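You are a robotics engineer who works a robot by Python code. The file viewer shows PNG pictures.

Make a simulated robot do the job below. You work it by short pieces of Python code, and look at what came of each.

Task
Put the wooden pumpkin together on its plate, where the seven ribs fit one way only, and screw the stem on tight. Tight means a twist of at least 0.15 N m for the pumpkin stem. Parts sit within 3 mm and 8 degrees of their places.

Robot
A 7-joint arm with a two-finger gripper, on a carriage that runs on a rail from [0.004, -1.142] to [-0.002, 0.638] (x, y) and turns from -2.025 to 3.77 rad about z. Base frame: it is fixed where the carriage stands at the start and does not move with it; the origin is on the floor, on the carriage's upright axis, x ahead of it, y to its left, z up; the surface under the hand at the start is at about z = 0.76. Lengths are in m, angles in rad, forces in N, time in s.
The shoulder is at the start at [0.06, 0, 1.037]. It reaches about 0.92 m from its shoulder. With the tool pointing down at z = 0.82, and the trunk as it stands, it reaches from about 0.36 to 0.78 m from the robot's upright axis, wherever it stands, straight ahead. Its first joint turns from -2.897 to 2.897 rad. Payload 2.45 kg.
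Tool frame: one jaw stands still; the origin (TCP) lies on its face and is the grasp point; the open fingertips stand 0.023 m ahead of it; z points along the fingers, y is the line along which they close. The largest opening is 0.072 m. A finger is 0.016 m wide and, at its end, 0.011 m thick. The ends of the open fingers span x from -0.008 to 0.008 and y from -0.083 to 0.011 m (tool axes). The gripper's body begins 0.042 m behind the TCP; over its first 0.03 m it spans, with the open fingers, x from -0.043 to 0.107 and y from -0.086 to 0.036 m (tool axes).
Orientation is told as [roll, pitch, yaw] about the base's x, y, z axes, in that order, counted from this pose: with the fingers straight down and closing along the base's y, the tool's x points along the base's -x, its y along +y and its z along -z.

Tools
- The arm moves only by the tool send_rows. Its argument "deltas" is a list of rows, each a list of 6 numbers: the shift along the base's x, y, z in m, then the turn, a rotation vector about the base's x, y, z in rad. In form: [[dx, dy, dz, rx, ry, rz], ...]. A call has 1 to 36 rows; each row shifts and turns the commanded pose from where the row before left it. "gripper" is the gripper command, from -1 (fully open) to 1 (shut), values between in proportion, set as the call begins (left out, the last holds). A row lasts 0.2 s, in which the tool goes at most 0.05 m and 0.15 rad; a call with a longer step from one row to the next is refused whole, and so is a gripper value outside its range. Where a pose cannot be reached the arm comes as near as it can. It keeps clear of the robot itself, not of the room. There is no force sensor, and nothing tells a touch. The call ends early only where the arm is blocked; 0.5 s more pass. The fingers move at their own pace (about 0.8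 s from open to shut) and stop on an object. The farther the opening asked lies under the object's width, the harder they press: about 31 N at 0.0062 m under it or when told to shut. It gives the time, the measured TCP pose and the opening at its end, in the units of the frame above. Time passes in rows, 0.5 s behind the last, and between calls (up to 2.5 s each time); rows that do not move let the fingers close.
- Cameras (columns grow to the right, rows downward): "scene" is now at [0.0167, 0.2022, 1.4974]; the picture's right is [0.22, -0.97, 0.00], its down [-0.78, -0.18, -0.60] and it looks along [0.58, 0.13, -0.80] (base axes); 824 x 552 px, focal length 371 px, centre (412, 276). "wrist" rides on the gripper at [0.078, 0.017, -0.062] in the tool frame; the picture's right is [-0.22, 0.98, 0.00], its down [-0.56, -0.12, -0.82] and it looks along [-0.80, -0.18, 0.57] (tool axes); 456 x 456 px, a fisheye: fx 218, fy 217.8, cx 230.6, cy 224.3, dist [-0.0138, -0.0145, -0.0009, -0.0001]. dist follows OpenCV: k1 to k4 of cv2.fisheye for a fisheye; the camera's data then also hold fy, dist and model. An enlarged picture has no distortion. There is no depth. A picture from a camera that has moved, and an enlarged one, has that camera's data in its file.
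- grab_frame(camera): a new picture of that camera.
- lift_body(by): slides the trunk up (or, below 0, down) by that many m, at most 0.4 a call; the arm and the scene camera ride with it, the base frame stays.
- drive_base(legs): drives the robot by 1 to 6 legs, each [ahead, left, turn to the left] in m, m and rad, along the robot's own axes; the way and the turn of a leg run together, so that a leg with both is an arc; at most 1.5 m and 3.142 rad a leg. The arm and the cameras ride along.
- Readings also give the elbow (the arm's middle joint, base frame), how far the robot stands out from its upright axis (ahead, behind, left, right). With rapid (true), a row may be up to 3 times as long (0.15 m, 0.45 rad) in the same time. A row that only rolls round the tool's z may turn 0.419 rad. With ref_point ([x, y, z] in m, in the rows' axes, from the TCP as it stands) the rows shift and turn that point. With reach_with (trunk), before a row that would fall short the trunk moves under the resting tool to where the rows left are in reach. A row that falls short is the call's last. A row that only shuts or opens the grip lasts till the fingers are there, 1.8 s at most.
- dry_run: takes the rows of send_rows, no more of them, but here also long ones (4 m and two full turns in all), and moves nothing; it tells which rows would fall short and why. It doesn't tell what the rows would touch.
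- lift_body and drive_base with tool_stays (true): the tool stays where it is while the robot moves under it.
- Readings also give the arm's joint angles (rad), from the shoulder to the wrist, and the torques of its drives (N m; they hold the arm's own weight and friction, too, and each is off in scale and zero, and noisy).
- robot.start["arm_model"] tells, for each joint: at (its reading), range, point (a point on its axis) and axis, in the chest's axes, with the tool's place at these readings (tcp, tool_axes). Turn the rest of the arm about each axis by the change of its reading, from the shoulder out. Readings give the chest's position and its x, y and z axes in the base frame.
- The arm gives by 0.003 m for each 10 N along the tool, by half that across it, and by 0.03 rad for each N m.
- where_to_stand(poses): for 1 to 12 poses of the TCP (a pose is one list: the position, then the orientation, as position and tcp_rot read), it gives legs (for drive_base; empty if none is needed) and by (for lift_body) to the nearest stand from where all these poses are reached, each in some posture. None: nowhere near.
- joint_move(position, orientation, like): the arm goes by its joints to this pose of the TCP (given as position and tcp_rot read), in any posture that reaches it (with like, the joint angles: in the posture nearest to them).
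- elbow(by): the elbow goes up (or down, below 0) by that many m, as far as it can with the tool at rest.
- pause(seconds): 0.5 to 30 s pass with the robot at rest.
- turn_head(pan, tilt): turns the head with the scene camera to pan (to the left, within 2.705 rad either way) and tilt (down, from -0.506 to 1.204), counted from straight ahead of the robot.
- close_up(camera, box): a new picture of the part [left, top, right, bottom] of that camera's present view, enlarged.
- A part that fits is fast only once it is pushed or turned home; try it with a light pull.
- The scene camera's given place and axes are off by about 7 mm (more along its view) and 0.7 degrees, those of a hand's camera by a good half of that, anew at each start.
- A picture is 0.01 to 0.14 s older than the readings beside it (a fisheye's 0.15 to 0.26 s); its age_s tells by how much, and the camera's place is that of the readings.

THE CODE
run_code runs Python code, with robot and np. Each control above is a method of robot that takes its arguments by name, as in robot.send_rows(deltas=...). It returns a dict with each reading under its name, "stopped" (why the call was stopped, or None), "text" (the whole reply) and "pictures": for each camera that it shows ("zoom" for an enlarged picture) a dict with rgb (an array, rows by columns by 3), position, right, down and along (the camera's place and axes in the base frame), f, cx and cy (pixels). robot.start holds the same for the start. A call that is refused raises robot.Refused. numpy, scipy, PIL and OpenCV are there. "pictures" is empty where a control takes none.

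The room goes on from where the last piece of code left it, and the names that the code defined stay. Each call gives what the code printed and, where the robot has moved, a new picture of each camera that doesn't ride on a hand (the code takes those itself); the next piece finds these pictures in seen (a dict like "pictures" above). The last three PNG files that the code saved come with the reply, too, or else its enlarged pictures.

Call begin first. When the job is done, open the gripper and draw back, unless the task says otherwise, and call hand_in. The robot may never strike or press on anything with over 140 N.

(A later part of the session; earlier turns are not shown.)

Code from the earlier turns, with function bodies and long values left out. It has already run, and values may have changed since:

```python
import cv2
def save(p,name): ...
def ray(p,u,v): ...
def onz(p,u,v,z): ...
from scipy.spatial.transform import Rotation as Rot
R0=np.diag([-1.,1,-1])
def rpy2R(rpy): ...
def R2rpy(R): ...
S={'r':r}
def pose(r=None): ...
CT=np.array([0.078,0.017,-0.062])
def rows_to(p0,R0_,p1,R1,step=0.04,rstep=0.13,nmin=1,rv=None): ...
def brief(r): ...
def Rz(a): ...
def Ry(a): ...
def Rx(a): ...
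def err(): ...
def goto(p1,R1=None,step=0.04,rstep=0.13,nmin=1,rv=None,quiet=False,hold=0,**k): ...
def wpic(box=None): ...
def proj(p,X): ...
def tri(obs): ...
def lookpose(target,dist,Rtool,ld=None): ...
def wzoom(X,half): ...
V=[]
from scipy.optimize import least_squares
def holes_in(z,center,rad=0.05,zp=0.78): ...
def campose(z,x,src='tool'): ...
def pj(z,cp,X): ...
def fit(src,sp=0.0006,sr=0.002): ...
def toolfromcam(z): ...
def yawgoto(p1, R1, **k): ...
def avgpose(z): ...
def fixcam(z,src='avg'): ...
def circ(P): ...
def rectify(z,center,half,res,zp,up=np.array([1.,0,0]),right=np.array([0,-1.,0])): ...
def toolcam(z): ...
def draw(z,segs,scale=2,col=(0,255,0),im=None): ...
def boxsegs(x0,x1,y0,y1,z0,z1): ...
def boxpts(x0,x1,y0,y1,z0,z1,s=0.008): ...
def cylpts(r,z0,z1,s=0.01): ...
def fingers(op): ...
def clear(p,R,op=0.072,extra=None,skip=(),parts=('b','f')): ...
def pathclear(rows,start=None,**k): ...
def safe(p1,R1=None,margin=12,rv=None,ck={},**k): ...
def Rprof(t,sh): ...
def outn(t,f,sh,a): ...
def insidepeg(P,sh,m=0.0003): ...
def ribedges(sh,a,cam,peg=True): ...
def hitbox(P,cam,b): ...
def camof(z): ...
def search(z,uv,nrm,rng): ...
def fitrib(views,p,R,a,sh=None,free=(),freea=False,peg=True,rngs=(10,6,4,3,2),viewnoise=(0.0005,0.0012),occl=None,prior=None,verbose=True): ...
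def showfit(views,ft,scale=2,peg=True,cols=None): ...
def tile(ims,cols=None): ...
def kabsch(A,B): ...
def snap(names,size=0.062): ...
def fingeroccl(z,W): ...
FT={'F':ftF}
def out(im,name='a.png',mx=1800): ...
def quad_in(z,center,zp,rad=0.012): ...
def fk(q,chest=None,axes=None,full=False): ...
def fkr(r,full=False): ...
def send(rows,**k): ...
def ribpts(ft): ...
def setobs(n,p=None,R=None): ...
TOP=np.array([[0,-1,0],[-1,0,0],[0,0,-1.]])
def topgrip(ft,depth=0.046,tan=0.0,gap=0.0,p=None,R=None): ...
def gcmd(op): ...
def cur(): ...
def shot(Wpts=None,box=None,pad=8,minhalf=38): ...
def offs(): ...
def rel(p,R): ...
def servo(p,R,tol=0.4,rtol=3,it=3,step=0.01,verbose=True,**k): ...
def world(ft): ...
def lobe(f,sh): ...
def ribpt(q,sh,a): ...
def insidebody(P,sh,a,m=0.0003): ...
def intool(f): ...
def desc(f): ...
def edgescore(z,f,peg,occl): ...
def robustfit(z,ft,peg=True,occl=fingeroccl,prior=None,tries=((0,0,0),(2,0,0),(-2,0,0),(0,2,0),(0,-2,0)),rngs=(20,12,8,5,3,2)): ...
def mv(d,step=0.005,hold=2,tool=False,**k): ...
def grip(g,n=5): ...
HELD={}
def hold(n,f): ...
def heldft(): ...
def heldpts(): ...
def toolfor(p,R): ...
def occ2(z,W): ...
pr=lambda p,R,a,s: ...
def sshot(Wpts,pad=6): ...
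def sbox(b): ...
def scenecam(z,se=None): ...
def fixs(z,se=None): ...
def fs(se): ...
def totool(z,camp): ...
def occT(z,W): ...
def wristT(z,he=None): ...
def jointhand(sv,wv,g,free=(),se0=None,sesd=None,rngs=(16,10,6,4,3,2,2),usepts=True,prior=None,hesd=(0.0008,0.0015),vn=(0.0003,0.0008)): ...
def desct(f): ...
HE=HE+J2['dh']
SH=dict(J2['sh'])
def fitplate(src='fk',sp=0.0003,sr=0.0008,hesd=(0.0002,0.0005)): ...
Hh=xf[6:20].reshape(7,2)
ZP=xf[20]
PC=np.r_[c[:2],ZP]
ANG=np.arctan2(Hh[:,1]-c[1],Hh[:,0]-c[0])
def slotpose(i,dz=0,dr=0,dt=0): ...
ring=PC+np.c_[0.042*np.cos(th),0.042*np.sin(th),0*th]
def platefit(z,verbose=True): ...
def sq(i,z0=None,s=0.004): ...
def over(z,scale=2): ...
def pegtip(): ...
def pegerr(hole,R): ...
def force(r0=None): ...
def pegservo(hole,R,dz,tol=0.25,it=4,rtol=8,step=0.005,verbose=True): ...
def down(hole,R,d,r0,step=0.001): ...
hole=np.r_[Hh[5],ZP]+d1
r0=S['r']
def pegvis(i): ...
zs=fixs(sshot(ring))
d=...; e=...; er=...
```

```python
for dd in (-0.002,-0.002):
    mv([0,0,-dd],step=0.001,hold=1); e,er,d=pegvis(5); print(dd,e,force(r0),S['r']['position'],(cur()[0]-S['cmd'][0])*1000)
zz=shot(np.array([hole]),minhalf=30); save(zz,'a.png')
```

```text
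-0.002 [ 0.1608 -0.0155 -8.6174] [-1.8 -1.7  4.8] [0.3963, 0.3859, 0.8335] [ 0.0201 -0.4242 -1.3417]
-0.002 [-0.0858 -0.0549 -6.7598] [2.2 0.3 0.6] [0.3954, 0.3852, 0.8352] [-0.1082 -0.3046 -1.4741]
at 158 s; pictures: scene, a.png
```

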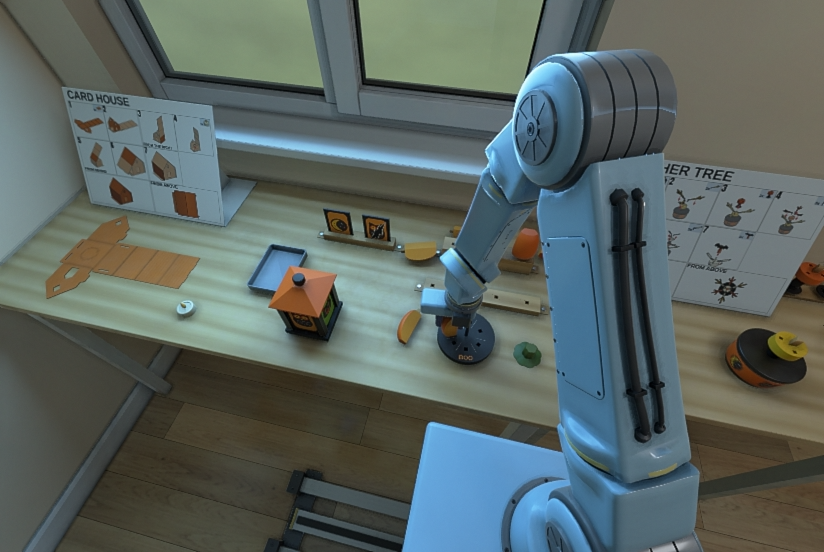

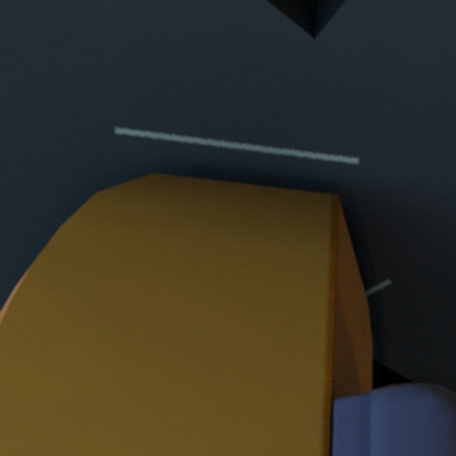

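```python
mv([0,0,-0.0085],step=0.0015,hold=1); e,er,d=pegvis(5); print(e,force(r0),S['r']['position'])
def release(op=0.046,away=0.002,lift=0.065,relax=0.001):
    mv([0,0,relax],hold=0)
    send([[0.]*6]*3,gripper=gcmd(op)); print('opening',S['r']['opening'])
    mv([0,away,0],tool=True,hold=1)
    mv([0,0,lift],step=0.012,hold=1)
def placed(n,p,R): 
    setobs(n,p,R); HELD.clear()
release()
placed('S1',*slotpose(5))
ft=FT['S1']; z=shot(world(ft)); f=robustfit(z,ft,peg=False); print((f['p']-ft['p'])*1000,Rot.from_matrix(f['R']@ft['R'].T).as_rotvec()*1000)
zs=fixs(sshot(np.vstack([ring,world(ft)]))); out(tile([showfit([z],ft,peg=False,scale=1),showfit([zs],ft,peg=False,scale=1)]))
```

```text
[ -0.3935  -0.0154 -11.6221] [-0.1 -0.2 -3.8] [0.3955, 0.386, 0.8308]
opening 0.0465
score (61, 97) rms 0.48
[ 2.5208 -1.0191 -1.0804] [-3.6645 -8.7039 60.5309]
at 163 s; pictures: scene, a.png
```

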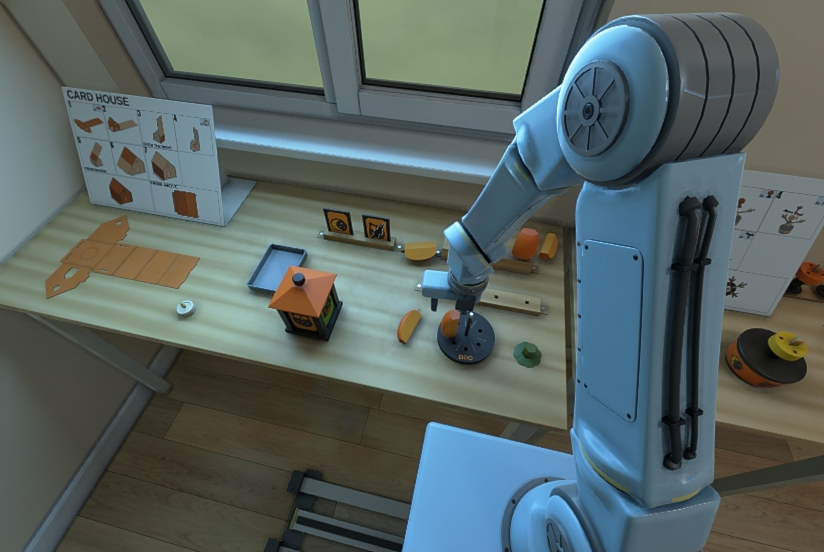

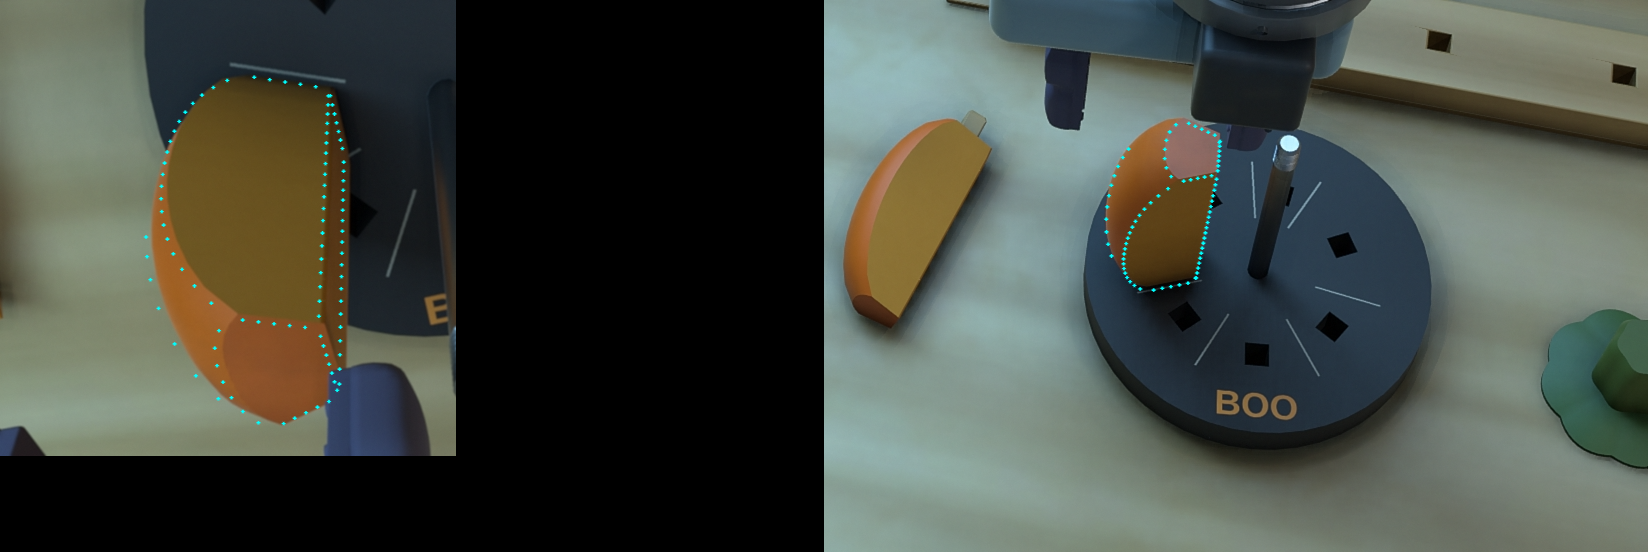

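```python
def yawof(R): return np.arctan2(-R[0,1],R[1,1])
def turnto(p,R,sign=None,**k):
    # go the way round that keeps joint 7 nearest its middle
    pc,Rc=S['cmd']; rv=Rot.from_matrix(R@Rc.T).as_rotvec(); a=np.linalg.norm(rv)
    if a>0.5 and abs(rv[2])/a>0.95:
        q=S['r']['joint angles']; yaw=S.get('yaw')
        alt=rv*(a-2*np.pi)/a
        if abs(q[6]-alt[2]*0.8)<abs(q[6]-rv[2]*0.8): rv=alt
    return safe(p,R,rv=rv,**k)
pc,Rc=S['cmd']; mv([0,0,0.04],step=0.02,hold=0)
ft=FT['S3']; pg,Rg=topgrip(ft,gap=0.003)
ck=dict(op=0.054)
safe([0.47,0.33,0.95],Rz(1.0)@R0,gripper=gcmd(0.054),ck=ck)
safe([0.52,0.30,0.95],Rg,ck=ck)
safe(pg+[0,0,0.062],Rg,hold=2,ck=ck)
z=shot(world(ft)); f1=robustfit(z,ft,peg=False,occl=lambda z,W:fingeroccl(z,W)|(W[:,2]<0.8075),prior=lambda p,R,a,s:np.r_[Rot.from_matrix(R@ft['R'].T).as_rotvec()/np.array([0.003,0.003,0.02]),(p[2]-ft['p'][2])/0.0005])
print((f1['p']-ft['p'])*1000,Rot.from_matrix(f1['R']@ft['R'].T).as_rotvec()*1000); desc(f1); out(showfit([z],f1,peg=False))
```

```text
  clear {'rod': 44.6, 'S1': 57.9, 'S3': 85.6, 'S2': 86.0}
t 167.7 p [0.4708, 0.3305, 0.9494] rpy [-0.001, 0.001, 0.996] op 0.0546 q [-0.639, 0.513, -0.407, 2.072, 0.154, 0.721, -1.185] stop None
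  err mm,rad [ 0.8  0.5 -0.6] [-0.0014 -0.0003 -0.004 ]
  clear {'S3': 83.1, 'S2': 84.7, 'rod': 87.1, 'S1': 101.5}
t 172.0 p [0.5202, 0.3004, 0.9493] rpy [-0.001, -0.003, -1.577] op 0.0546 q [-0.97, 0.862, -1.114, 1.936, 0.627, 1.164, 0.656] stop None
  err mm,rad [ 0.2  0.4 -0.7] [-0.003   0.001  -0.0062]
  clear {'S3': 16.4, 'S2': 47.5, 'sill': 59.1, 'rackB': 92.4}
t 173.4 p [0.6407, 0.2624, 0.9189] rpy [-0.003, -0.003, -1.575] op 0.0546 q [-0.668, 1.056, -1.009, 1.499, 0.574, 1.332, 0.663] stop None
  err mm,rad [ 0.1537 -1.1388 -1.526 ] [-0.003   0.003  -0.0042]
score (69, 84) rms 0.43
[ 0.5971  1.13   -1.3861] [-1.6119 -1.752   6.8222]
inner top [ 1.3618 -2.5598 38.4819] inner bottom [  1.4779  -2.2976 115.5091] peg tip [  1.3573 -15.4543 126.5972] rot mrad [ -3.4116   1.4889 -10.3967]
at 173 s; pictures: scene, a.png
```

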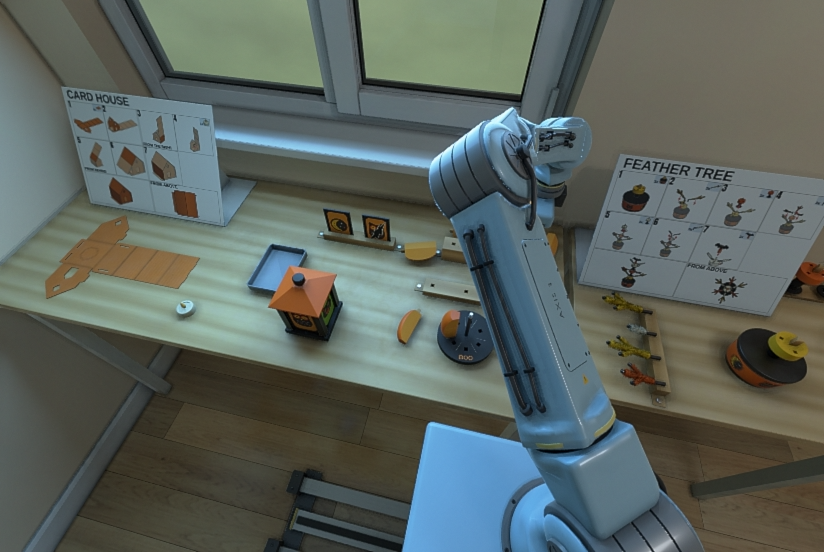

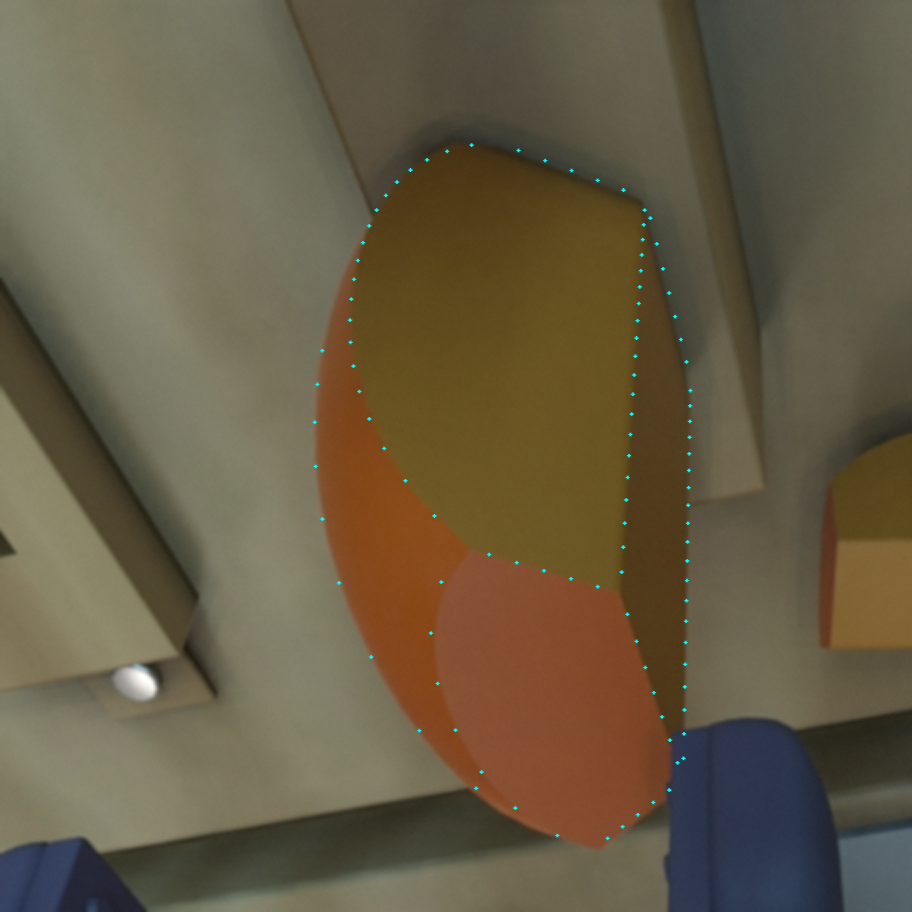

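```python
def seestanding(n,init=None):
    ft=FT[n]; init=init or ft; zb=ft['p'][2]+0.003
    z=shot(world(init)); f=robustfit(z,init,peg=False,occl=lambda z,W:fingeroccl(z,W)|(W[:,2]<zb),prior=lambda p,R,a,s:np.r_[Rot.from_matrix(R@ft['R'].T).as_rotvec()/np.array([0.003,0.003,0.03]),(p[2]-ft['p'][2])/0.0007])
    desc(f); return z,f
def innermid(f):
    pt,Rt_=intool(f); xi=f['sh']['ri']*np.cos(f['a']); return pt+Rt_@[xi,0,f['sh']['H']-0.023]
def pickstanding(n,f1,xoff=0.0):
    m=innermid(f1); mv([m[0]-xoff,m[1]+0.003,0],tool=True,hold=0)
    mv([0,0,m[2]],tool=True,step=0.01,hold=1)
    z,f2=seestanding(n,f1); m=innermid(f2)
    if abs(m[0]-xoff)>0.003 or not -0.006<m[1]<0: out(showfit([z],f2,peg=False)); raise RuntimeError('unexpected')
    mv([m[0]-xoff,m[1]+0.0000,m[2]],tool=True,hold=1)
    grip(gcmd(0.042),2); grip(1.0,4)
    z2,f3=seestanding(n,f2); hold(n,f3)
    out(np.hstack([showfit([z],f2,peg=False),showfit([z2],f3,peg=False)]))
pickstanding('S3',f1)
```

```text
score (43, 59) rms 0.48
inner top [ -0.7122  -3.4245 -23.5898] inner bottom [-0.3615 -3.3891 53.4371] peg tip [ -0.3681 -16.5788  64.4864] rot mrad [-0.4703  4.5525 -4.3098]
opening 0.0421
opening 0.0354
score (47, 57) rms 0.43
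inner top [ -0.3555   0.3838 -22.9414] inner bottom [ 0.006   0.5173 54.0853] peg tip [  0.0694 -12.6586  65.1511] rot mrad [-1.7307  4.6945  0.8727]
at 179 s; pictures: scene, a.png
```

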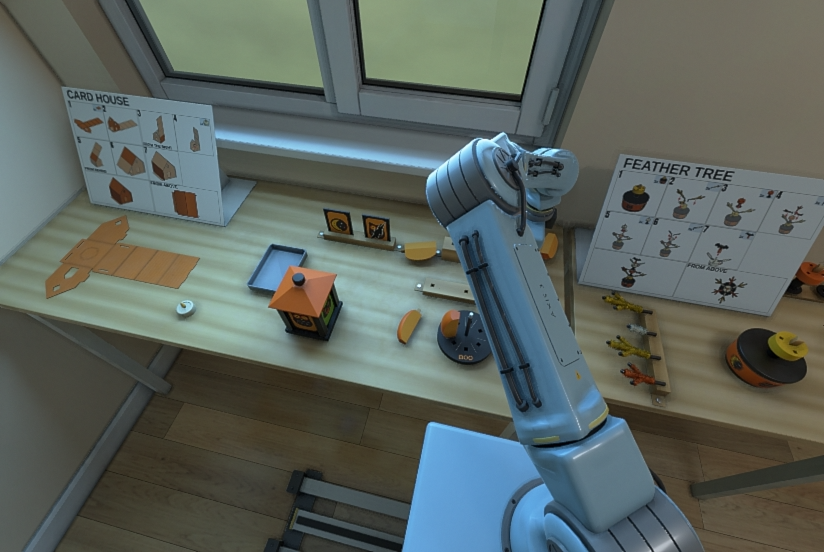

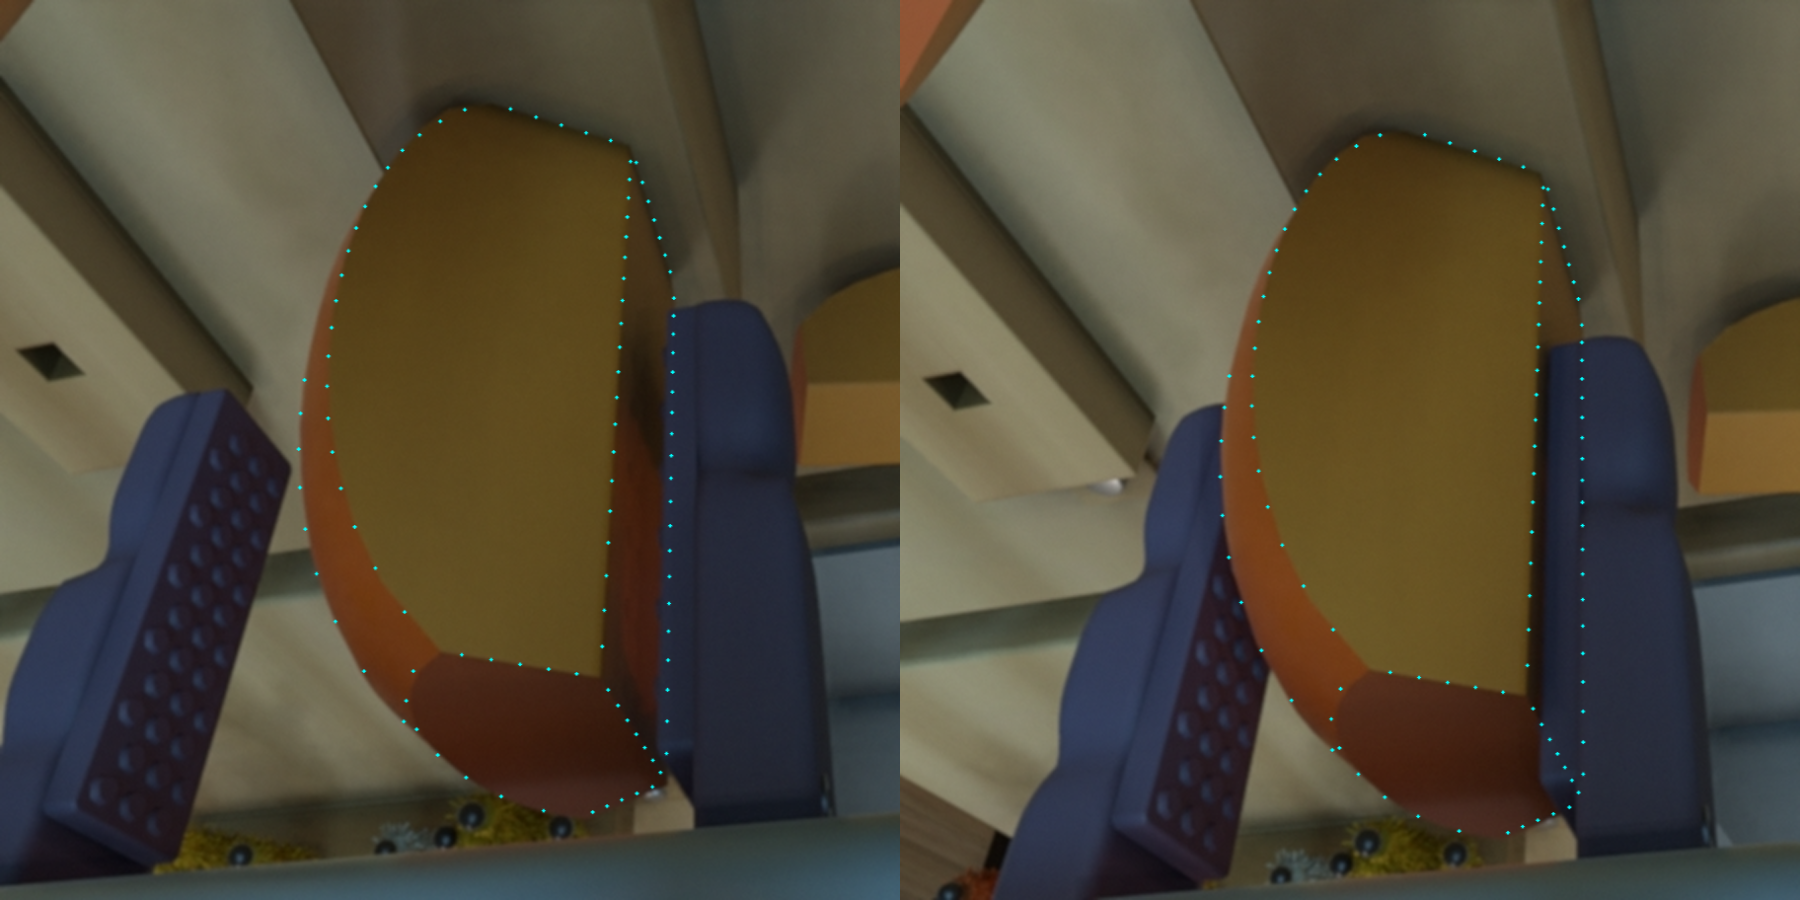

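```python
def ckh(): return dict(op=S['r']['opening'],extra=heldpts())
def showhand(yaws=(-1.2,0,1.57),pos=(0.43,0.47,1.12),flat=True):
    sv=[]
    for yaw in yaws:
        safe(pos,Ry(0.45)@Rz(yaw)@R0,ck=ckh(),hold=2,quiet=True); sv.append(sshot(world(heldft())))
    zi=shot(world(heldft())); ft=FT[HELD['n']]; g=dict(p=HELD['pt'],R=HELD['Rt'],a=ft['a'],sh=SH); desct(g)
    pr=(lambda p,R,a,s:np.r_[Rot.from_matrix(R@TOP).as_rotvec()[[0,2]]/0.004,((p+R@[s['ri']*np.cos(a),0,0.04])[1]-0.0007)/0.0003]) if flat else None
    J=jointhand(sv,[zi],g,usepts=False,sesd=np.array([1,1,1,1,1,1])*0.001,hesd=(0.0002,0.0004),vn=(0.0006,0.0015),prior=pr,rngs=(10,6,4,3,2,2)); desct(J); print(J['EE'][:,:3].ravel()*1000)
    out(showfit(J['tv'],J,scale=1,cols=2)); HELD['pt'],HELD['Rt']=J['p'],J['R']; return J
mv([0,0,0.018],step=0.005,hold=0); mv([0,0,0.08],step=0.025,hold=0)
safe([0.50,0.33,1.04],ck=ckh(),quiet=True)
J=showhand()
```

```text
clear {'S2': 44.6, 'rackB': 95.6, 'sill': 96.4, 'board4': 109.1}
  clear {'rod': 137.7, 'S1': 149.2, 'S2': 157.2, 'stem': 199.9}
  clear {'S1': 208.6, 'rod': 210.8, 'wall': 227.1, 'lantern': 229.7}
  clear {'S1': 205.4, 'rod': 209.6, 'lantern': 216.1, 'wall': 227.1}
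inner top [ -0.3555   0.3838 -22.9414] inner bottom [ 0.006   0.5173 54.0853] peg tip [  0.0694 -12.6586  65.1511] rot mrad [-1.7307  4.6945  0.8727]
n [6, 85, 108, 68] rms 0.5 {} sd [0.21 0.17 0.22] [1.3 1.4 2. ] 
 se [-1.3775  4.5798  1.1982 -8.194   1.2421  2.5359] dh [-0.0393  0.1075 -0.0132  0.0172  0.0441 -0.0394]
inner top [ -0.4153   0.59   -22.8868] inner bottom [-0.1274  0.5112 54.1403] peg tip [ -0.1273 -12.6951  65.17  ] rot mrad [ 1.0182  3.7391 -3.1147]
[ 0.3774 -0.3124  0.3614  0.0791  0.3508  0.1907 -0.224   0.0116 -0.5341]
at 190 s; pictures: scene, a.png
```

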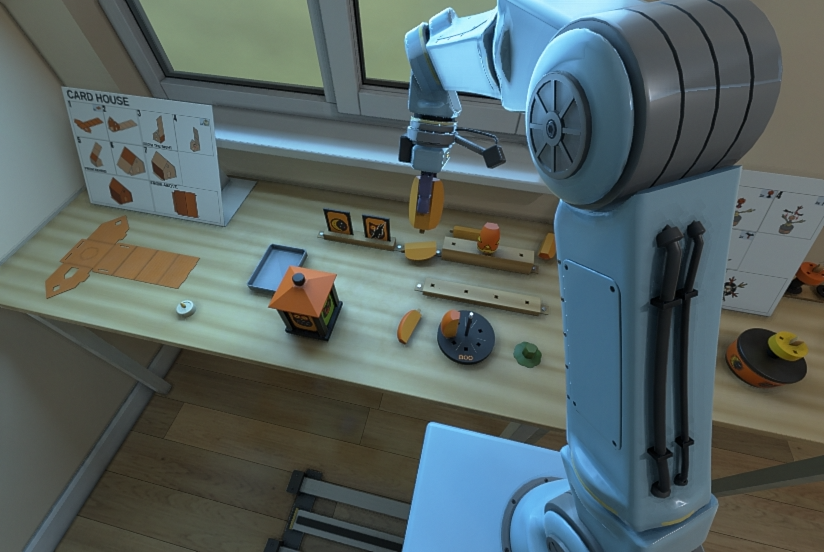

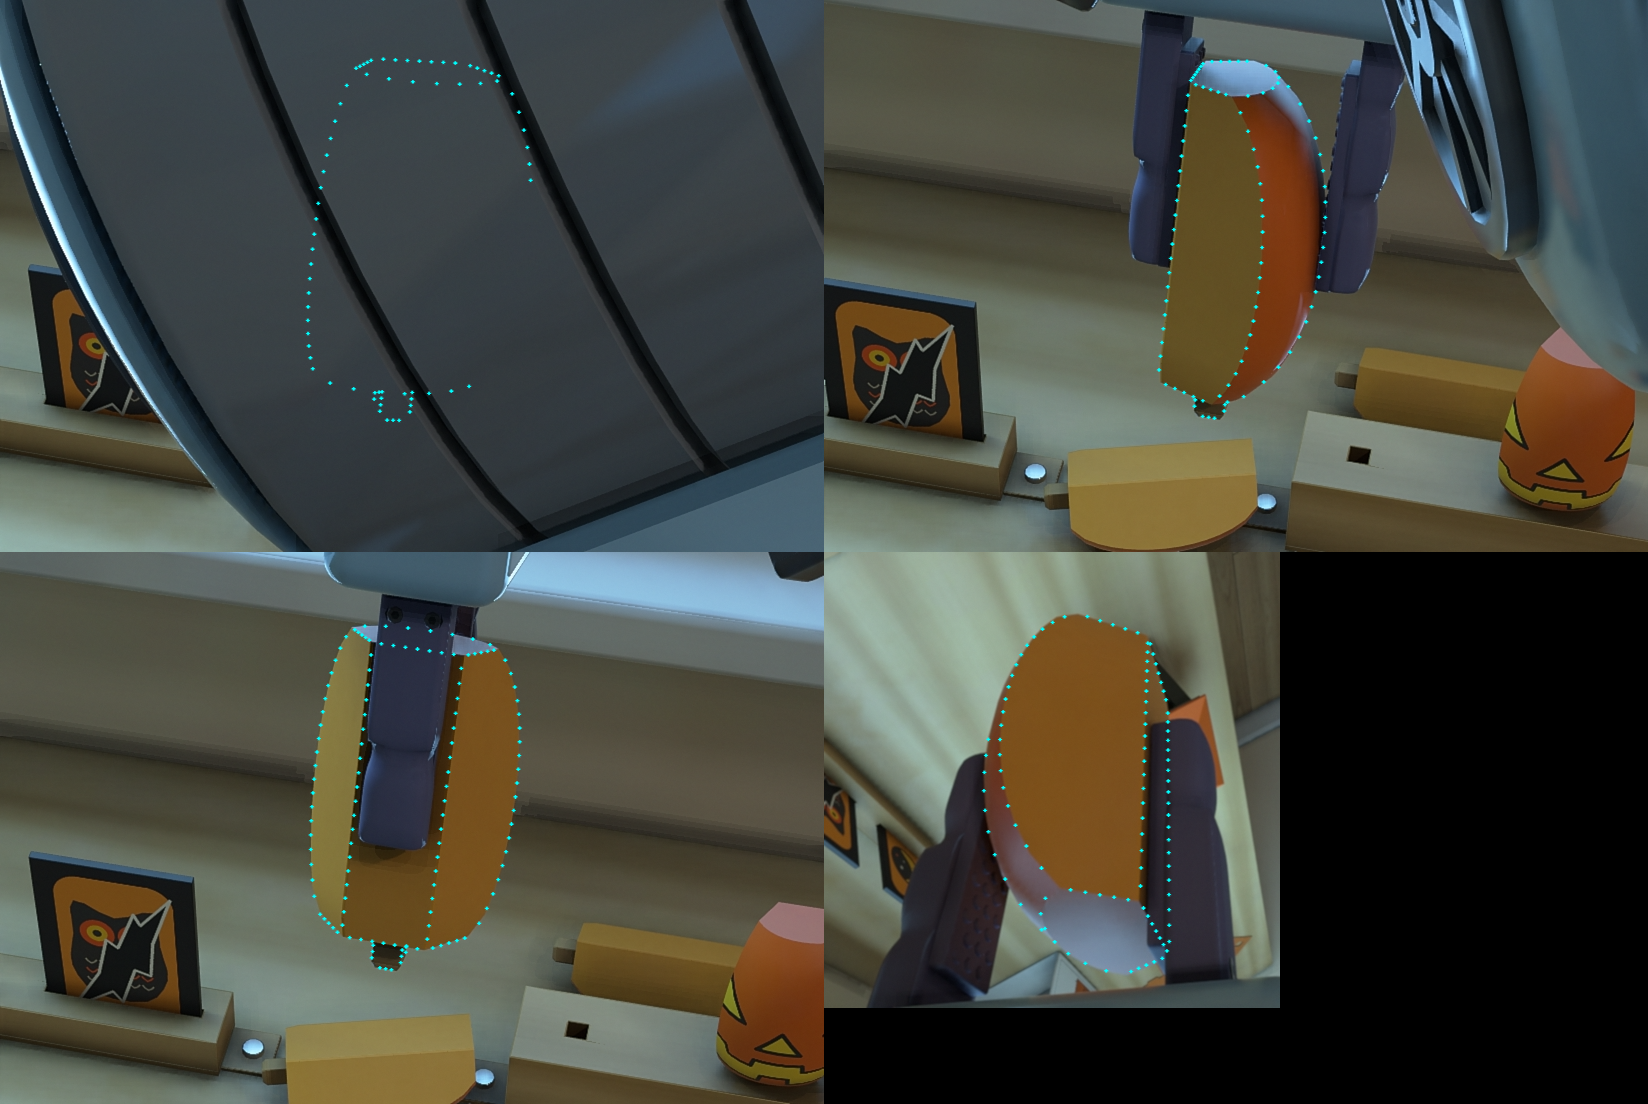

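```python
PLACED=['S1']; RP=0.0612; HS=0.0042
def ribocc(W,cam,ft,m=-0.0012):
    P=(W-ft['p'])@ft['R']; c=(cam-ft['p'])@ft['R']; d=c-P; L=np.linalg.norm(d,axis=1); d=d/L[:,None]; o=np.zeros(len(P),bool)
    for s in np.arange(0.0,0.16,0.0015): o|=insidebody(P+d*s,ft['sh'],ft['a'],m)&(s<L)
    return o
def platepts():
    P=[];T=[];kind=[]
    for i in range(7):
        R=Rz(ANG[i]); c_=np.r_[Hh[i],ZP]
        for k in range(4):
            Rk=R@Rz(k*np.pi/2)
            for u in(-0.0024,0,0.0024): P.append(c_+Rk@[HS,u,0]);T.append(Rk[:,1]);kind.append(0)
    for t in np.arange(0,2*np.pi,0.05): P.append(PC+RP*np.array([np.cos(t),np.sin(t),0]));T.append([-np.sin(t),np.cos(t),0]);kind.append(1)
    return np.array(P),np.array(T),np.array(kind)
def visplate(z,P,skipheld=False):
    cam=np.array(z['position']); o=fingeroccl(z,P)|hitbox(P,cam,(PC[0]-.0048,PC[0]+.0048,PC[1]-.0048,PC[1]+.0048,ZP,0.867))
    for n in PLACED: o|=ribocc(P,cam,FT[n],-0.0025)
    if HELD: o|=ribocc(P,cam,heldft(),-0.003)
    return ~o
def fitedges(z,P,T,rngs=(12,7,4,3,2),sp=0.0012,sr=0.0015,wts=None):
    tp,tR=z['avg']; cp,cR=camof(z); x=np.zeros(6)
    def cm(x):
        Rr=Rot.from_rotvec(x[3:]).as_matrix(); return tp+x[:3]+Rr@(cp-tp),Rr@cR
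    for rng in rngs:
        uv=pj(z,cm(x),P); t=pj(z,cm(x),P+1e-4*T)-uv; t/=np.linalg.norm(t,axis=1)[:,None]; nr=np.c_[-t[:,1],t[:,0]]
        off,ok=search(z,uv,nr,rng); m=(uv+off[:,None]*nr)
        def f(x):
            r_=((pj(z,cm(x),P[ok])-m[ok])*nr[ok]).sum(1); c_=max(0.6,rng/5)
            return np.r_[np.sign(r_)*c_*np.sqrt(np.log1p((r_/c_)**2))/0.7,x[:3]/sp,x[3:]/sr]
        s=least_squares(f,x,x_scale=1e-3); x=s.x
    r_=((pj(z,cm(x),P)-m)*nr).sum(1); good=ok&(np.abs(r_)<1)
    o=dict(z); o['position']=cm(x)[0]; o['right'],o['down'],o['along']=cm(x)[1].T
    return dict(x=x,good=good,res=np.where(ok,r_,np.nan),z=o,P=P,tool=(tp+x[:3],Rot.from_rotvec(x[3:]).as_matrix()@tR))
def showedges(F_,scale=2):
    z=F_['z']; im=cv2.resize(np.ascontiguousarray(z['rgb']),None,fx=scale,fy=scale,interpolation=cv2.INTER_CUBIC)
    for u,g in zip((proj(z,F_['P'])+0.5)*scale-0.5,F_['good']):
        if np.abs(u).max()<1e4: cv2.circle(im,tuple(np.round(u*16).astype(int).tolist()),20,(0,255,0) if g else (255,0,0),-1,cv2.LINE_AA,4)
    return im
def seeplate():
    P,T,kd=platepts(); tp=cur(); cam=tp[0]+tp[1]@(CT+HE[:3])
    vis=visplate(dict(position=cam,avg=tp,op=S['r']['opening']),P); P,T,kd=P[vis],T[vis],kd[vis]
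    z=shot(P[kd==0] if (kd==0).sum()>=24 else P,pad=6,minhalf=45); F_=fitedges(z,P,T); F_['kind']=kd; return F_
def pegfrom(F_,hole,R):
    p,Q=F_['tool']; sh=FT[HELD['n']]['sh']; tip=p+Q@(HELD['pt']+HELD['Rt']@[sh['px'],0,-sh['pl']])
    return (tip-hole)*1000,Rot.from_matrix(Q@HELD['Rt']@R.T).as_rotvec()*1000
i=4; hole=np.r_[Hh[i],ZP]; Rs=Rz(ANG[i])
pt_,Rt_=toolfor(*slotpose(i,0.011+0.006,dr=0.004,dt=-0.002))
safe(pt_+[0,0,0.12],Rt_,ck=ckh(),hold=1)
servo(pt_+[0,0,0.09],Rt_,tol=1.2,rtol=8,it=2)
F_=seeplate(); print(F_['x']*1000,F_['good'].sum(),len(F_['good']),pegfrom(F_,hole,Rs)); print(np.nanmedian(F_['res'][F_['kind']==0]),np.nanmedian(F_['res'][F_['kind']==1])); out(showedges(F_),'b.png')
```

```text
clear {'rod': 45.1, 'S1': 49.9, 'plate': 124.6, 'rackF': 134.9}
t 191.5 p [0.4162, 0.3775, 0.9671] rpy [0.0, -0.003, 2.308] op 0.0354 q [-0.518, 0.391, -0.049, 2.162, -0.138, 0.684, -2.046] stop None
  err mm,rad [-0.7835 -1.4007 -0.6801] [ 0.0001 -0.0013  0.0014]
   servo [-0.4834  1.6103 -0.5545] [ 0.5457 -0.8825  0.0298]
   servo [-0.2995 -0.6915  0.3145] [-0.262  -0.5928  1.7548]
[-0.1986  1.287  -0.8892  0.9497  0.4243 -0.9664] 151 164 (array([ 3.8098,  1.863 , 95.3898]), array([ 0.6878, -0.1692,  0.7882]))
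0.2175351226588752 -0.018869716012874953
at 194 s; pictures: scene, b.png
```

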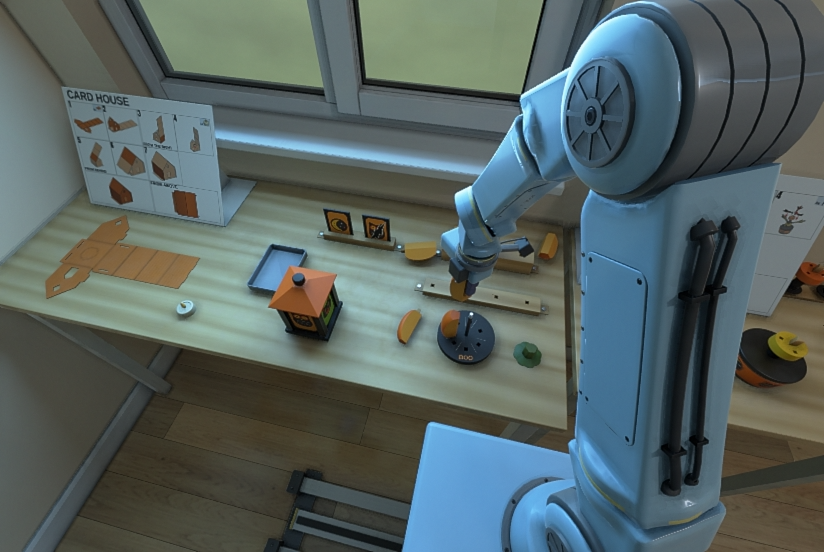

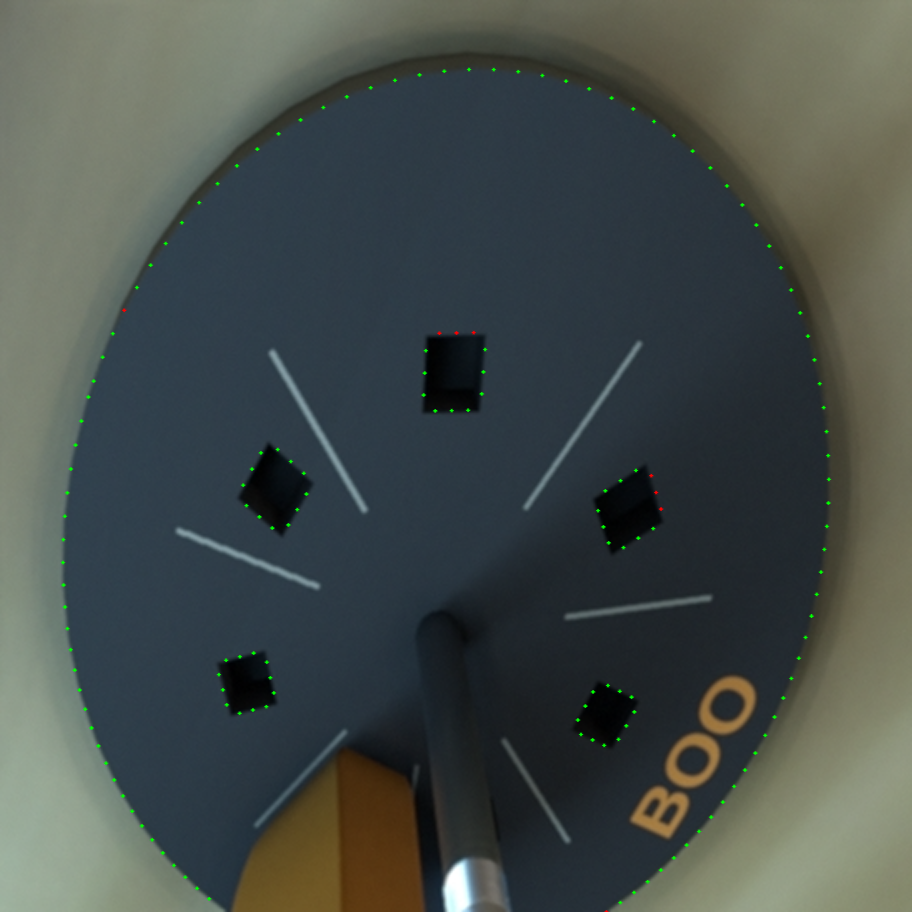

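```python
P,T,kd=platepts(); rr=[]
for z in [F_['z']]+[fixcam(v,'fk') for v in V[:8]]:
    if 'fk' in z: z['avg']=z['fk']
    z['op']=z.get('op',0.072); cam=np.array(z['position'])
    vis=~(fingeroccl(z,P)|hitbox(P,cam,(PC[0]-.0048,PC[0]+.0048,PC[1]-.0048,PC[1]+.0048,ZP,0.867)))
    if 'fk' not in z: vis&=visplate(z,P)
    G=fitedges(z,P[vis&(kd==0)],T[vis&(kd==0)]); zz=G['z']; Pr=P[vis&(kd==1)];Tr=T[vis&(kd==1)]
    uv=proj(zz,Pr); t=proj(zz,Pr+1e-4*Tr)-uv; t/=np.linalg.norm(t,axis=1)[:,None]; nr=np.c_[-t[:,1],t[:,0]]; off,ok=search(zz,uv,nr,4)
    W=np.array([onz(zz,*m,ZP) for m in (uv+off[:,None]*nr)[ok]])[:,:2]
    s=least_squares(lambda c:(np.linalg.norm(W-c[:2],axis=1)-c[2])*1000,np.r_[PC[:2],RP],loss='cauchy',f_scale=0.1); rr.append(s.x-np.r_[PC[:2],0]); print(rr[-1]*1000,np.nanmedian(G['res']))
RP=float(np.median(rr,0)[2]); print(RP)
F_=seeplate(); e,er=pegfrom(F_,hole,Rs); print(e,er)
tgt=Rs@[4,-2,0]
mv(np.r_[(tgt-e)[:2]/1000,0],hold=0); r0=S['r']
mv([0,0,-0.045],step=0.012,hold=1); F_=seeplate(); e,er=pegfrom(F_,hole,Rs); print(Rs.T@e,er,force(r0))
mv(np.r_[(tgt-e)[:2]/1000*0.7,0],hold=0); mv([0,0,-(e[2]-5)/1000],step=0.008,hold=1); F_=seeplate(); e,er=pegfrom(F_,hole,Rs); print(Rs.T@e,er,force(r0)); out(showedges(F_),'b.png')
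```

```text
[ 0.0092 -0.1091 61.5382] 0.15278499274085794
[-0.0477 -0.1024 61.5967] 0.34036585460993046
[ 0.0316 -0.1313 61.5653] 0.2641577066219407
[-0.0945 -0.0316 61.585 ] 0.32524815892601355
[-0.0793  0.0313 61.5838] 0.3089232566910799
[-0.062   0.1    61.5917] 0.2734753669467991
[ 0.0383  0.0881 61.5747] 0.18336445874582702
[ 0.0997  0.0261 61.5293] 0.18526530849157194
[ 0.0856 -0.1016 61.55  ] 0.17961617974527616
0.06157470691965406
[ 4.1443  1.4886 96.7372] [ 0.6153 -0.3745  0.6491]
[ 5.9473 -2.1552 50.6169] [ 0.0189 -0.3736 -0.9439] [-4.6 -1.3  6.4]
[ 4.2811 -2.3606  5.484 ] [ 0.6496 -0.3686 -0.3365] [-6.5 -3.3 10.5]
at 198 s; pictures: scene, b.png
```

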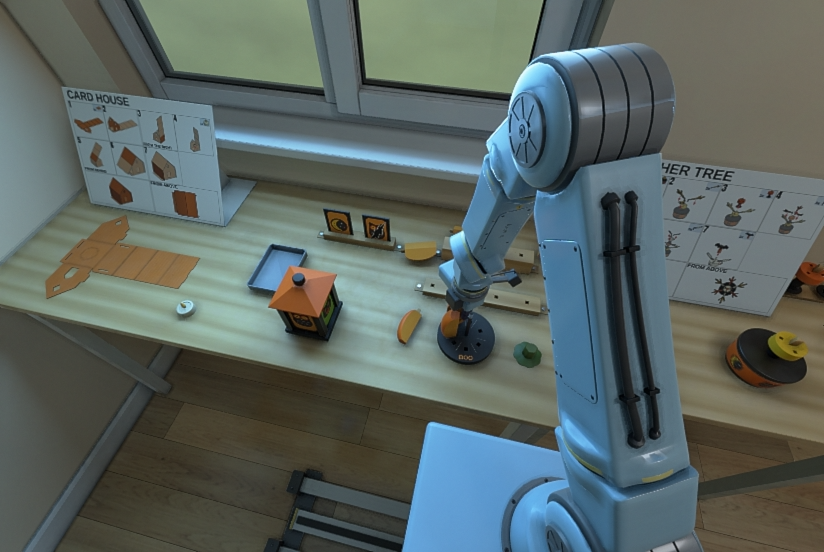

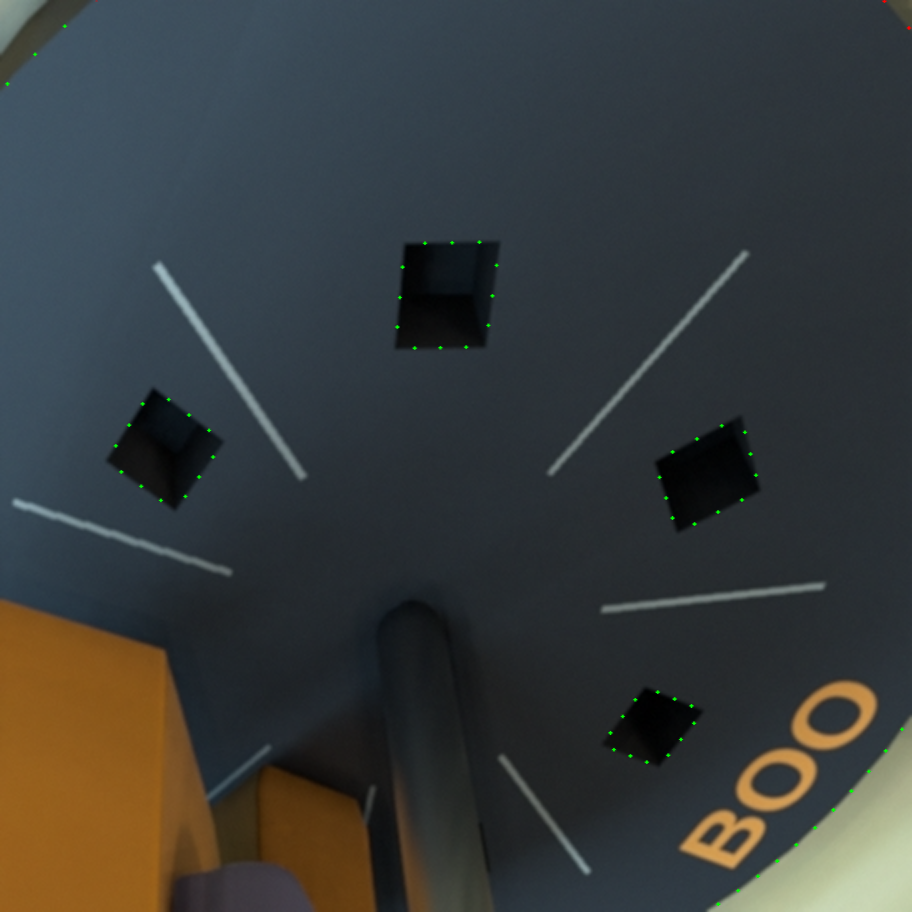

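```python
def look(see,hole,Rs,r0=None,tag=''):
    F_=see(); e,er=pegfrom(F_,hole,Rs); S['F']=F_
    print(tag,'peg r,t,z',np.round(Rs.T@e,2),'rot',np.round(er,1),'good %d/%d'%(F_['good'].sum(),len(F_['good'])),'F',force(r0),'dz',round((cur()[0]-S['cmd'][0])[2]*1000,1)); return e,er
def centre(see,hole,Rs,dz=3.0,tol=0.35,it=6,bias=(0,0,0),gain=0.75):
    b=Rs@np.array(bias,float)
    for k in range(it):
        e,er=look(see,hole,Rs,tag='c'); e=e-b
        if np.abs((Rs.T@e)[:2]).max()<tol and abs(e[2]-dz)<1.2: return True
        g=gain if np.linalg.norm(e[:2])<2 else 0.9
        mv([-e[0]*g/1000,-e[1]*g/1000,-(e[2]-dz)*0.8/1000],step=0.002,hold=1)
    return False
def insert(see,hole,Rs,bias=(0,0,0),depth=11.0,fmax=9):
    b=Rs@np.array(bias,float); e,er=look(see,hole,Rs,tag='i'); 
    mv([0,0,-0.0015],step=0.001,hold=1); r0=S['r']; S['r0']=r0; e,er=look(see,hole,Rs,r0,'i'); zc=e[2]
    for k in range(12):
        lat=-(e-b)[:2]*0.5/1000 if e[2]>-1.5 else np.zeros(2)
        st_=0.002 if e[2]>-2 else (0.003 if e[2]>-depth+3 else 0.0015)
        mv(np.r_[lat,-st_],step=0.001,hold=1); zc-=st_*1000; e,er=look(see,hole,Rs,r0,'i')
        if e[2]-zc>3.0 or force(r0)[2]<-fmax:
            ok=e[2]<-depth+1.3; print('seated' if ok else 'BLOCKED',round(e[2]-zc,1)); return ok
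    return False
centre(seeplate,hole,Rs)
ok=insert(seeplate,hole,Rs); out(showedges(S['F']),'b.png')
```

```text
c peg r,t,z [ 4.28 -2.36  5.49] rot [ 0.7 -0.4 -0.4] good 62/133 F None dz -1.0
c peg r,t,z [ 0.34 -0.7   3.8 ] rot [ 1.6 -1.4  0.7] good 62/136 F None dz 0.2
c peg r,t,z [-0.33 -0.1   3.07] rot [-0.1  0.8  1.2] good 63/136 F None dz -0.8
i peg r,t,z [-0.33 -0.1   3.07] rot [-0.1  0.7  1.2] good 63/136 F None dz -0.8
i peg r,t,z [-0.43  1.06  1.79] rot [ 1.2 -1.5  0.3] good 61/136 F [0. 0. 0.] dz -0.5
i peg r,t,z [ 0.43  0.49 -0.47] rot [-0.   0.5  0.1] good 59/135 F [-1.1 -0.7  2.5] dz -1.0
i peg r,t,z [ 0.15  0.43 -2.02] rot [1.7 2.7 0.9] good 64/135 F [ 1.4 -1.4  0.1] dz -1.1
i peg r,t,z [ 0.1   0.52 -5.19] rot [4.9 2.6 2.4] good 61/135 F [ 0.5 -3.5  0.5] dz -1.2
i peg r,t,z [ 0.08  0.43 -8.32] rot [1.4 0.7 0.6] good 60/135 F [-0.2 -0.4  0.1] dz -1.0
i peg r,t,z [ 0.14  0.45 -9.92] rot [-0.2  0.6 -0. ] good 61/135 F [-0.7 -0.6  1.9] dz -2.3
i peg r,t,z [  0.11   0.39 -11.02] rot [ 4.  -0.8  1. ] good 59/135 F [-0.7 -2.6  0.4] dz -0.7
i peg r,t,z [  0.09   0.37 -11.01] rot [ 2.  -1.6  1.1] good 59/135 F [-1.  -1.4 -1.7] dz 0.9
i peg r,t,z [  0.11   0.48 -11.11] rot [ 3.4 -2.7  0.9] good 62/135 F [-0.9 -0.3 -6. ] dz 2.5
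seated 3.1
at 207 s; pictures: scene, b.png
```

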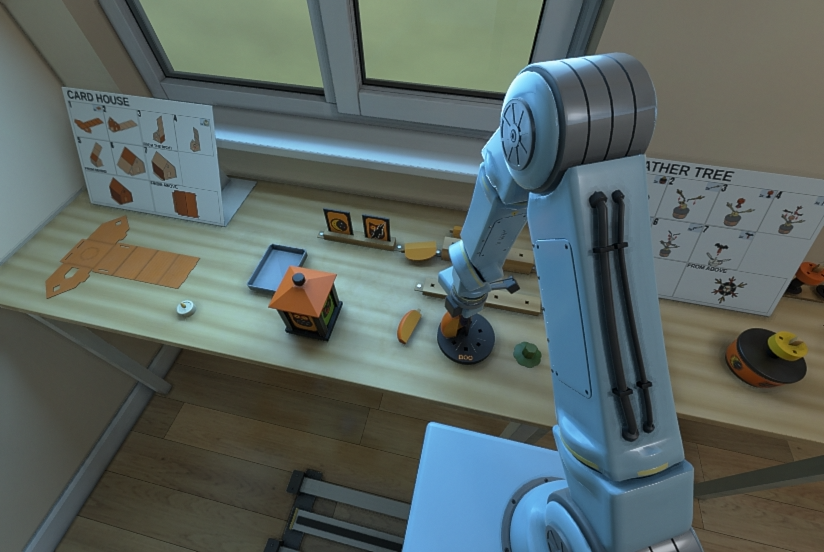

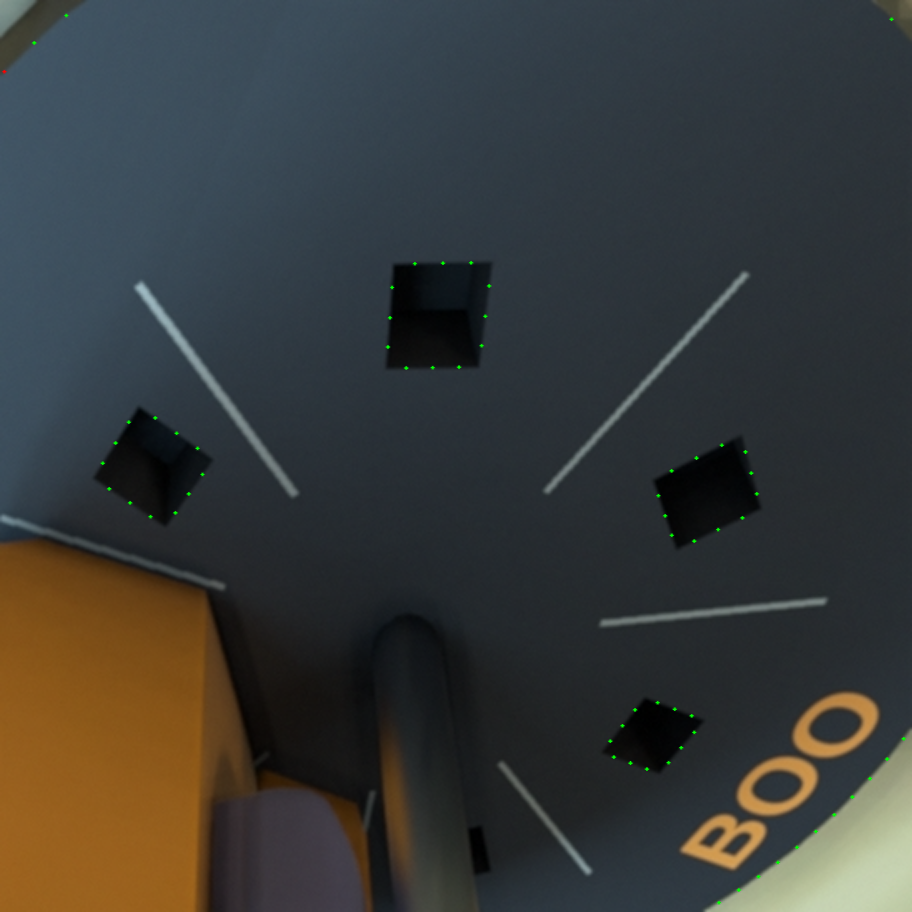

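```python
release(op=0.048,away=0.0015,relax=0.002)
placed('S3',*slotpose(4)); PLACED.append('S3')
mv([0,0,0.04],step=0.02,hold=0)
ft=FT['S2']; pg,Rg=topgrip(ft,gap=0.003); ck=dict(op=0.054)
safe([0.47,0.35,0.95],Rz(0.5)@R0,gripper=gcmd(0.054),ck=ck,quiet=True)
zs=fixs(sshot(np.vstack([ring,world(FT['S1'])]))); save(zs,'b.png')
safe([0.54,0.35,0.95],Rg,ck=ck,quiet=True)
safe(pg+[0,0,0.062],Rg,hold=2,ck=ck)
z,f1=seestanding('S2'); out(showfit([z],f1,peg=False))
```

```text
opening 0.0484
  clear {'rod': 44.9, 'S3': 58.0, 'S1': 58.4, 'S2': 97.0}
  clear {'S2': 67.2, 'S3': 75.1, 'rod': 83.8, 'S1': 92.6}
  clear {'S2': 16.4, 'sill': 59.7, 'S3': 81.1, 'rackB': 92.5}
t 219.4 p [0.6429, 0.3493, 0.9171] rpy [-0.003, -0.003, -1.572] op 0.0544 q [-0.787, 1.101, -1.026, 1.415, 0.574, 1.389, 0.806] stop None
  err mm,rad [ 3.0251  0.074  -3.377 ] [-0.003   0.003  -0.0012]
score (68, 87) rms 0.44
inner top [ 0.773  -5.6422 36.536 ] inner bottom [  0.9997  -5.317  113.5627] peg tip [  0.8904 -17.8536 124.6592] rot mrad [ -4.2387   2.9185 -11.2712]
at 219 s; pictures: scene, b.png, a.png
```

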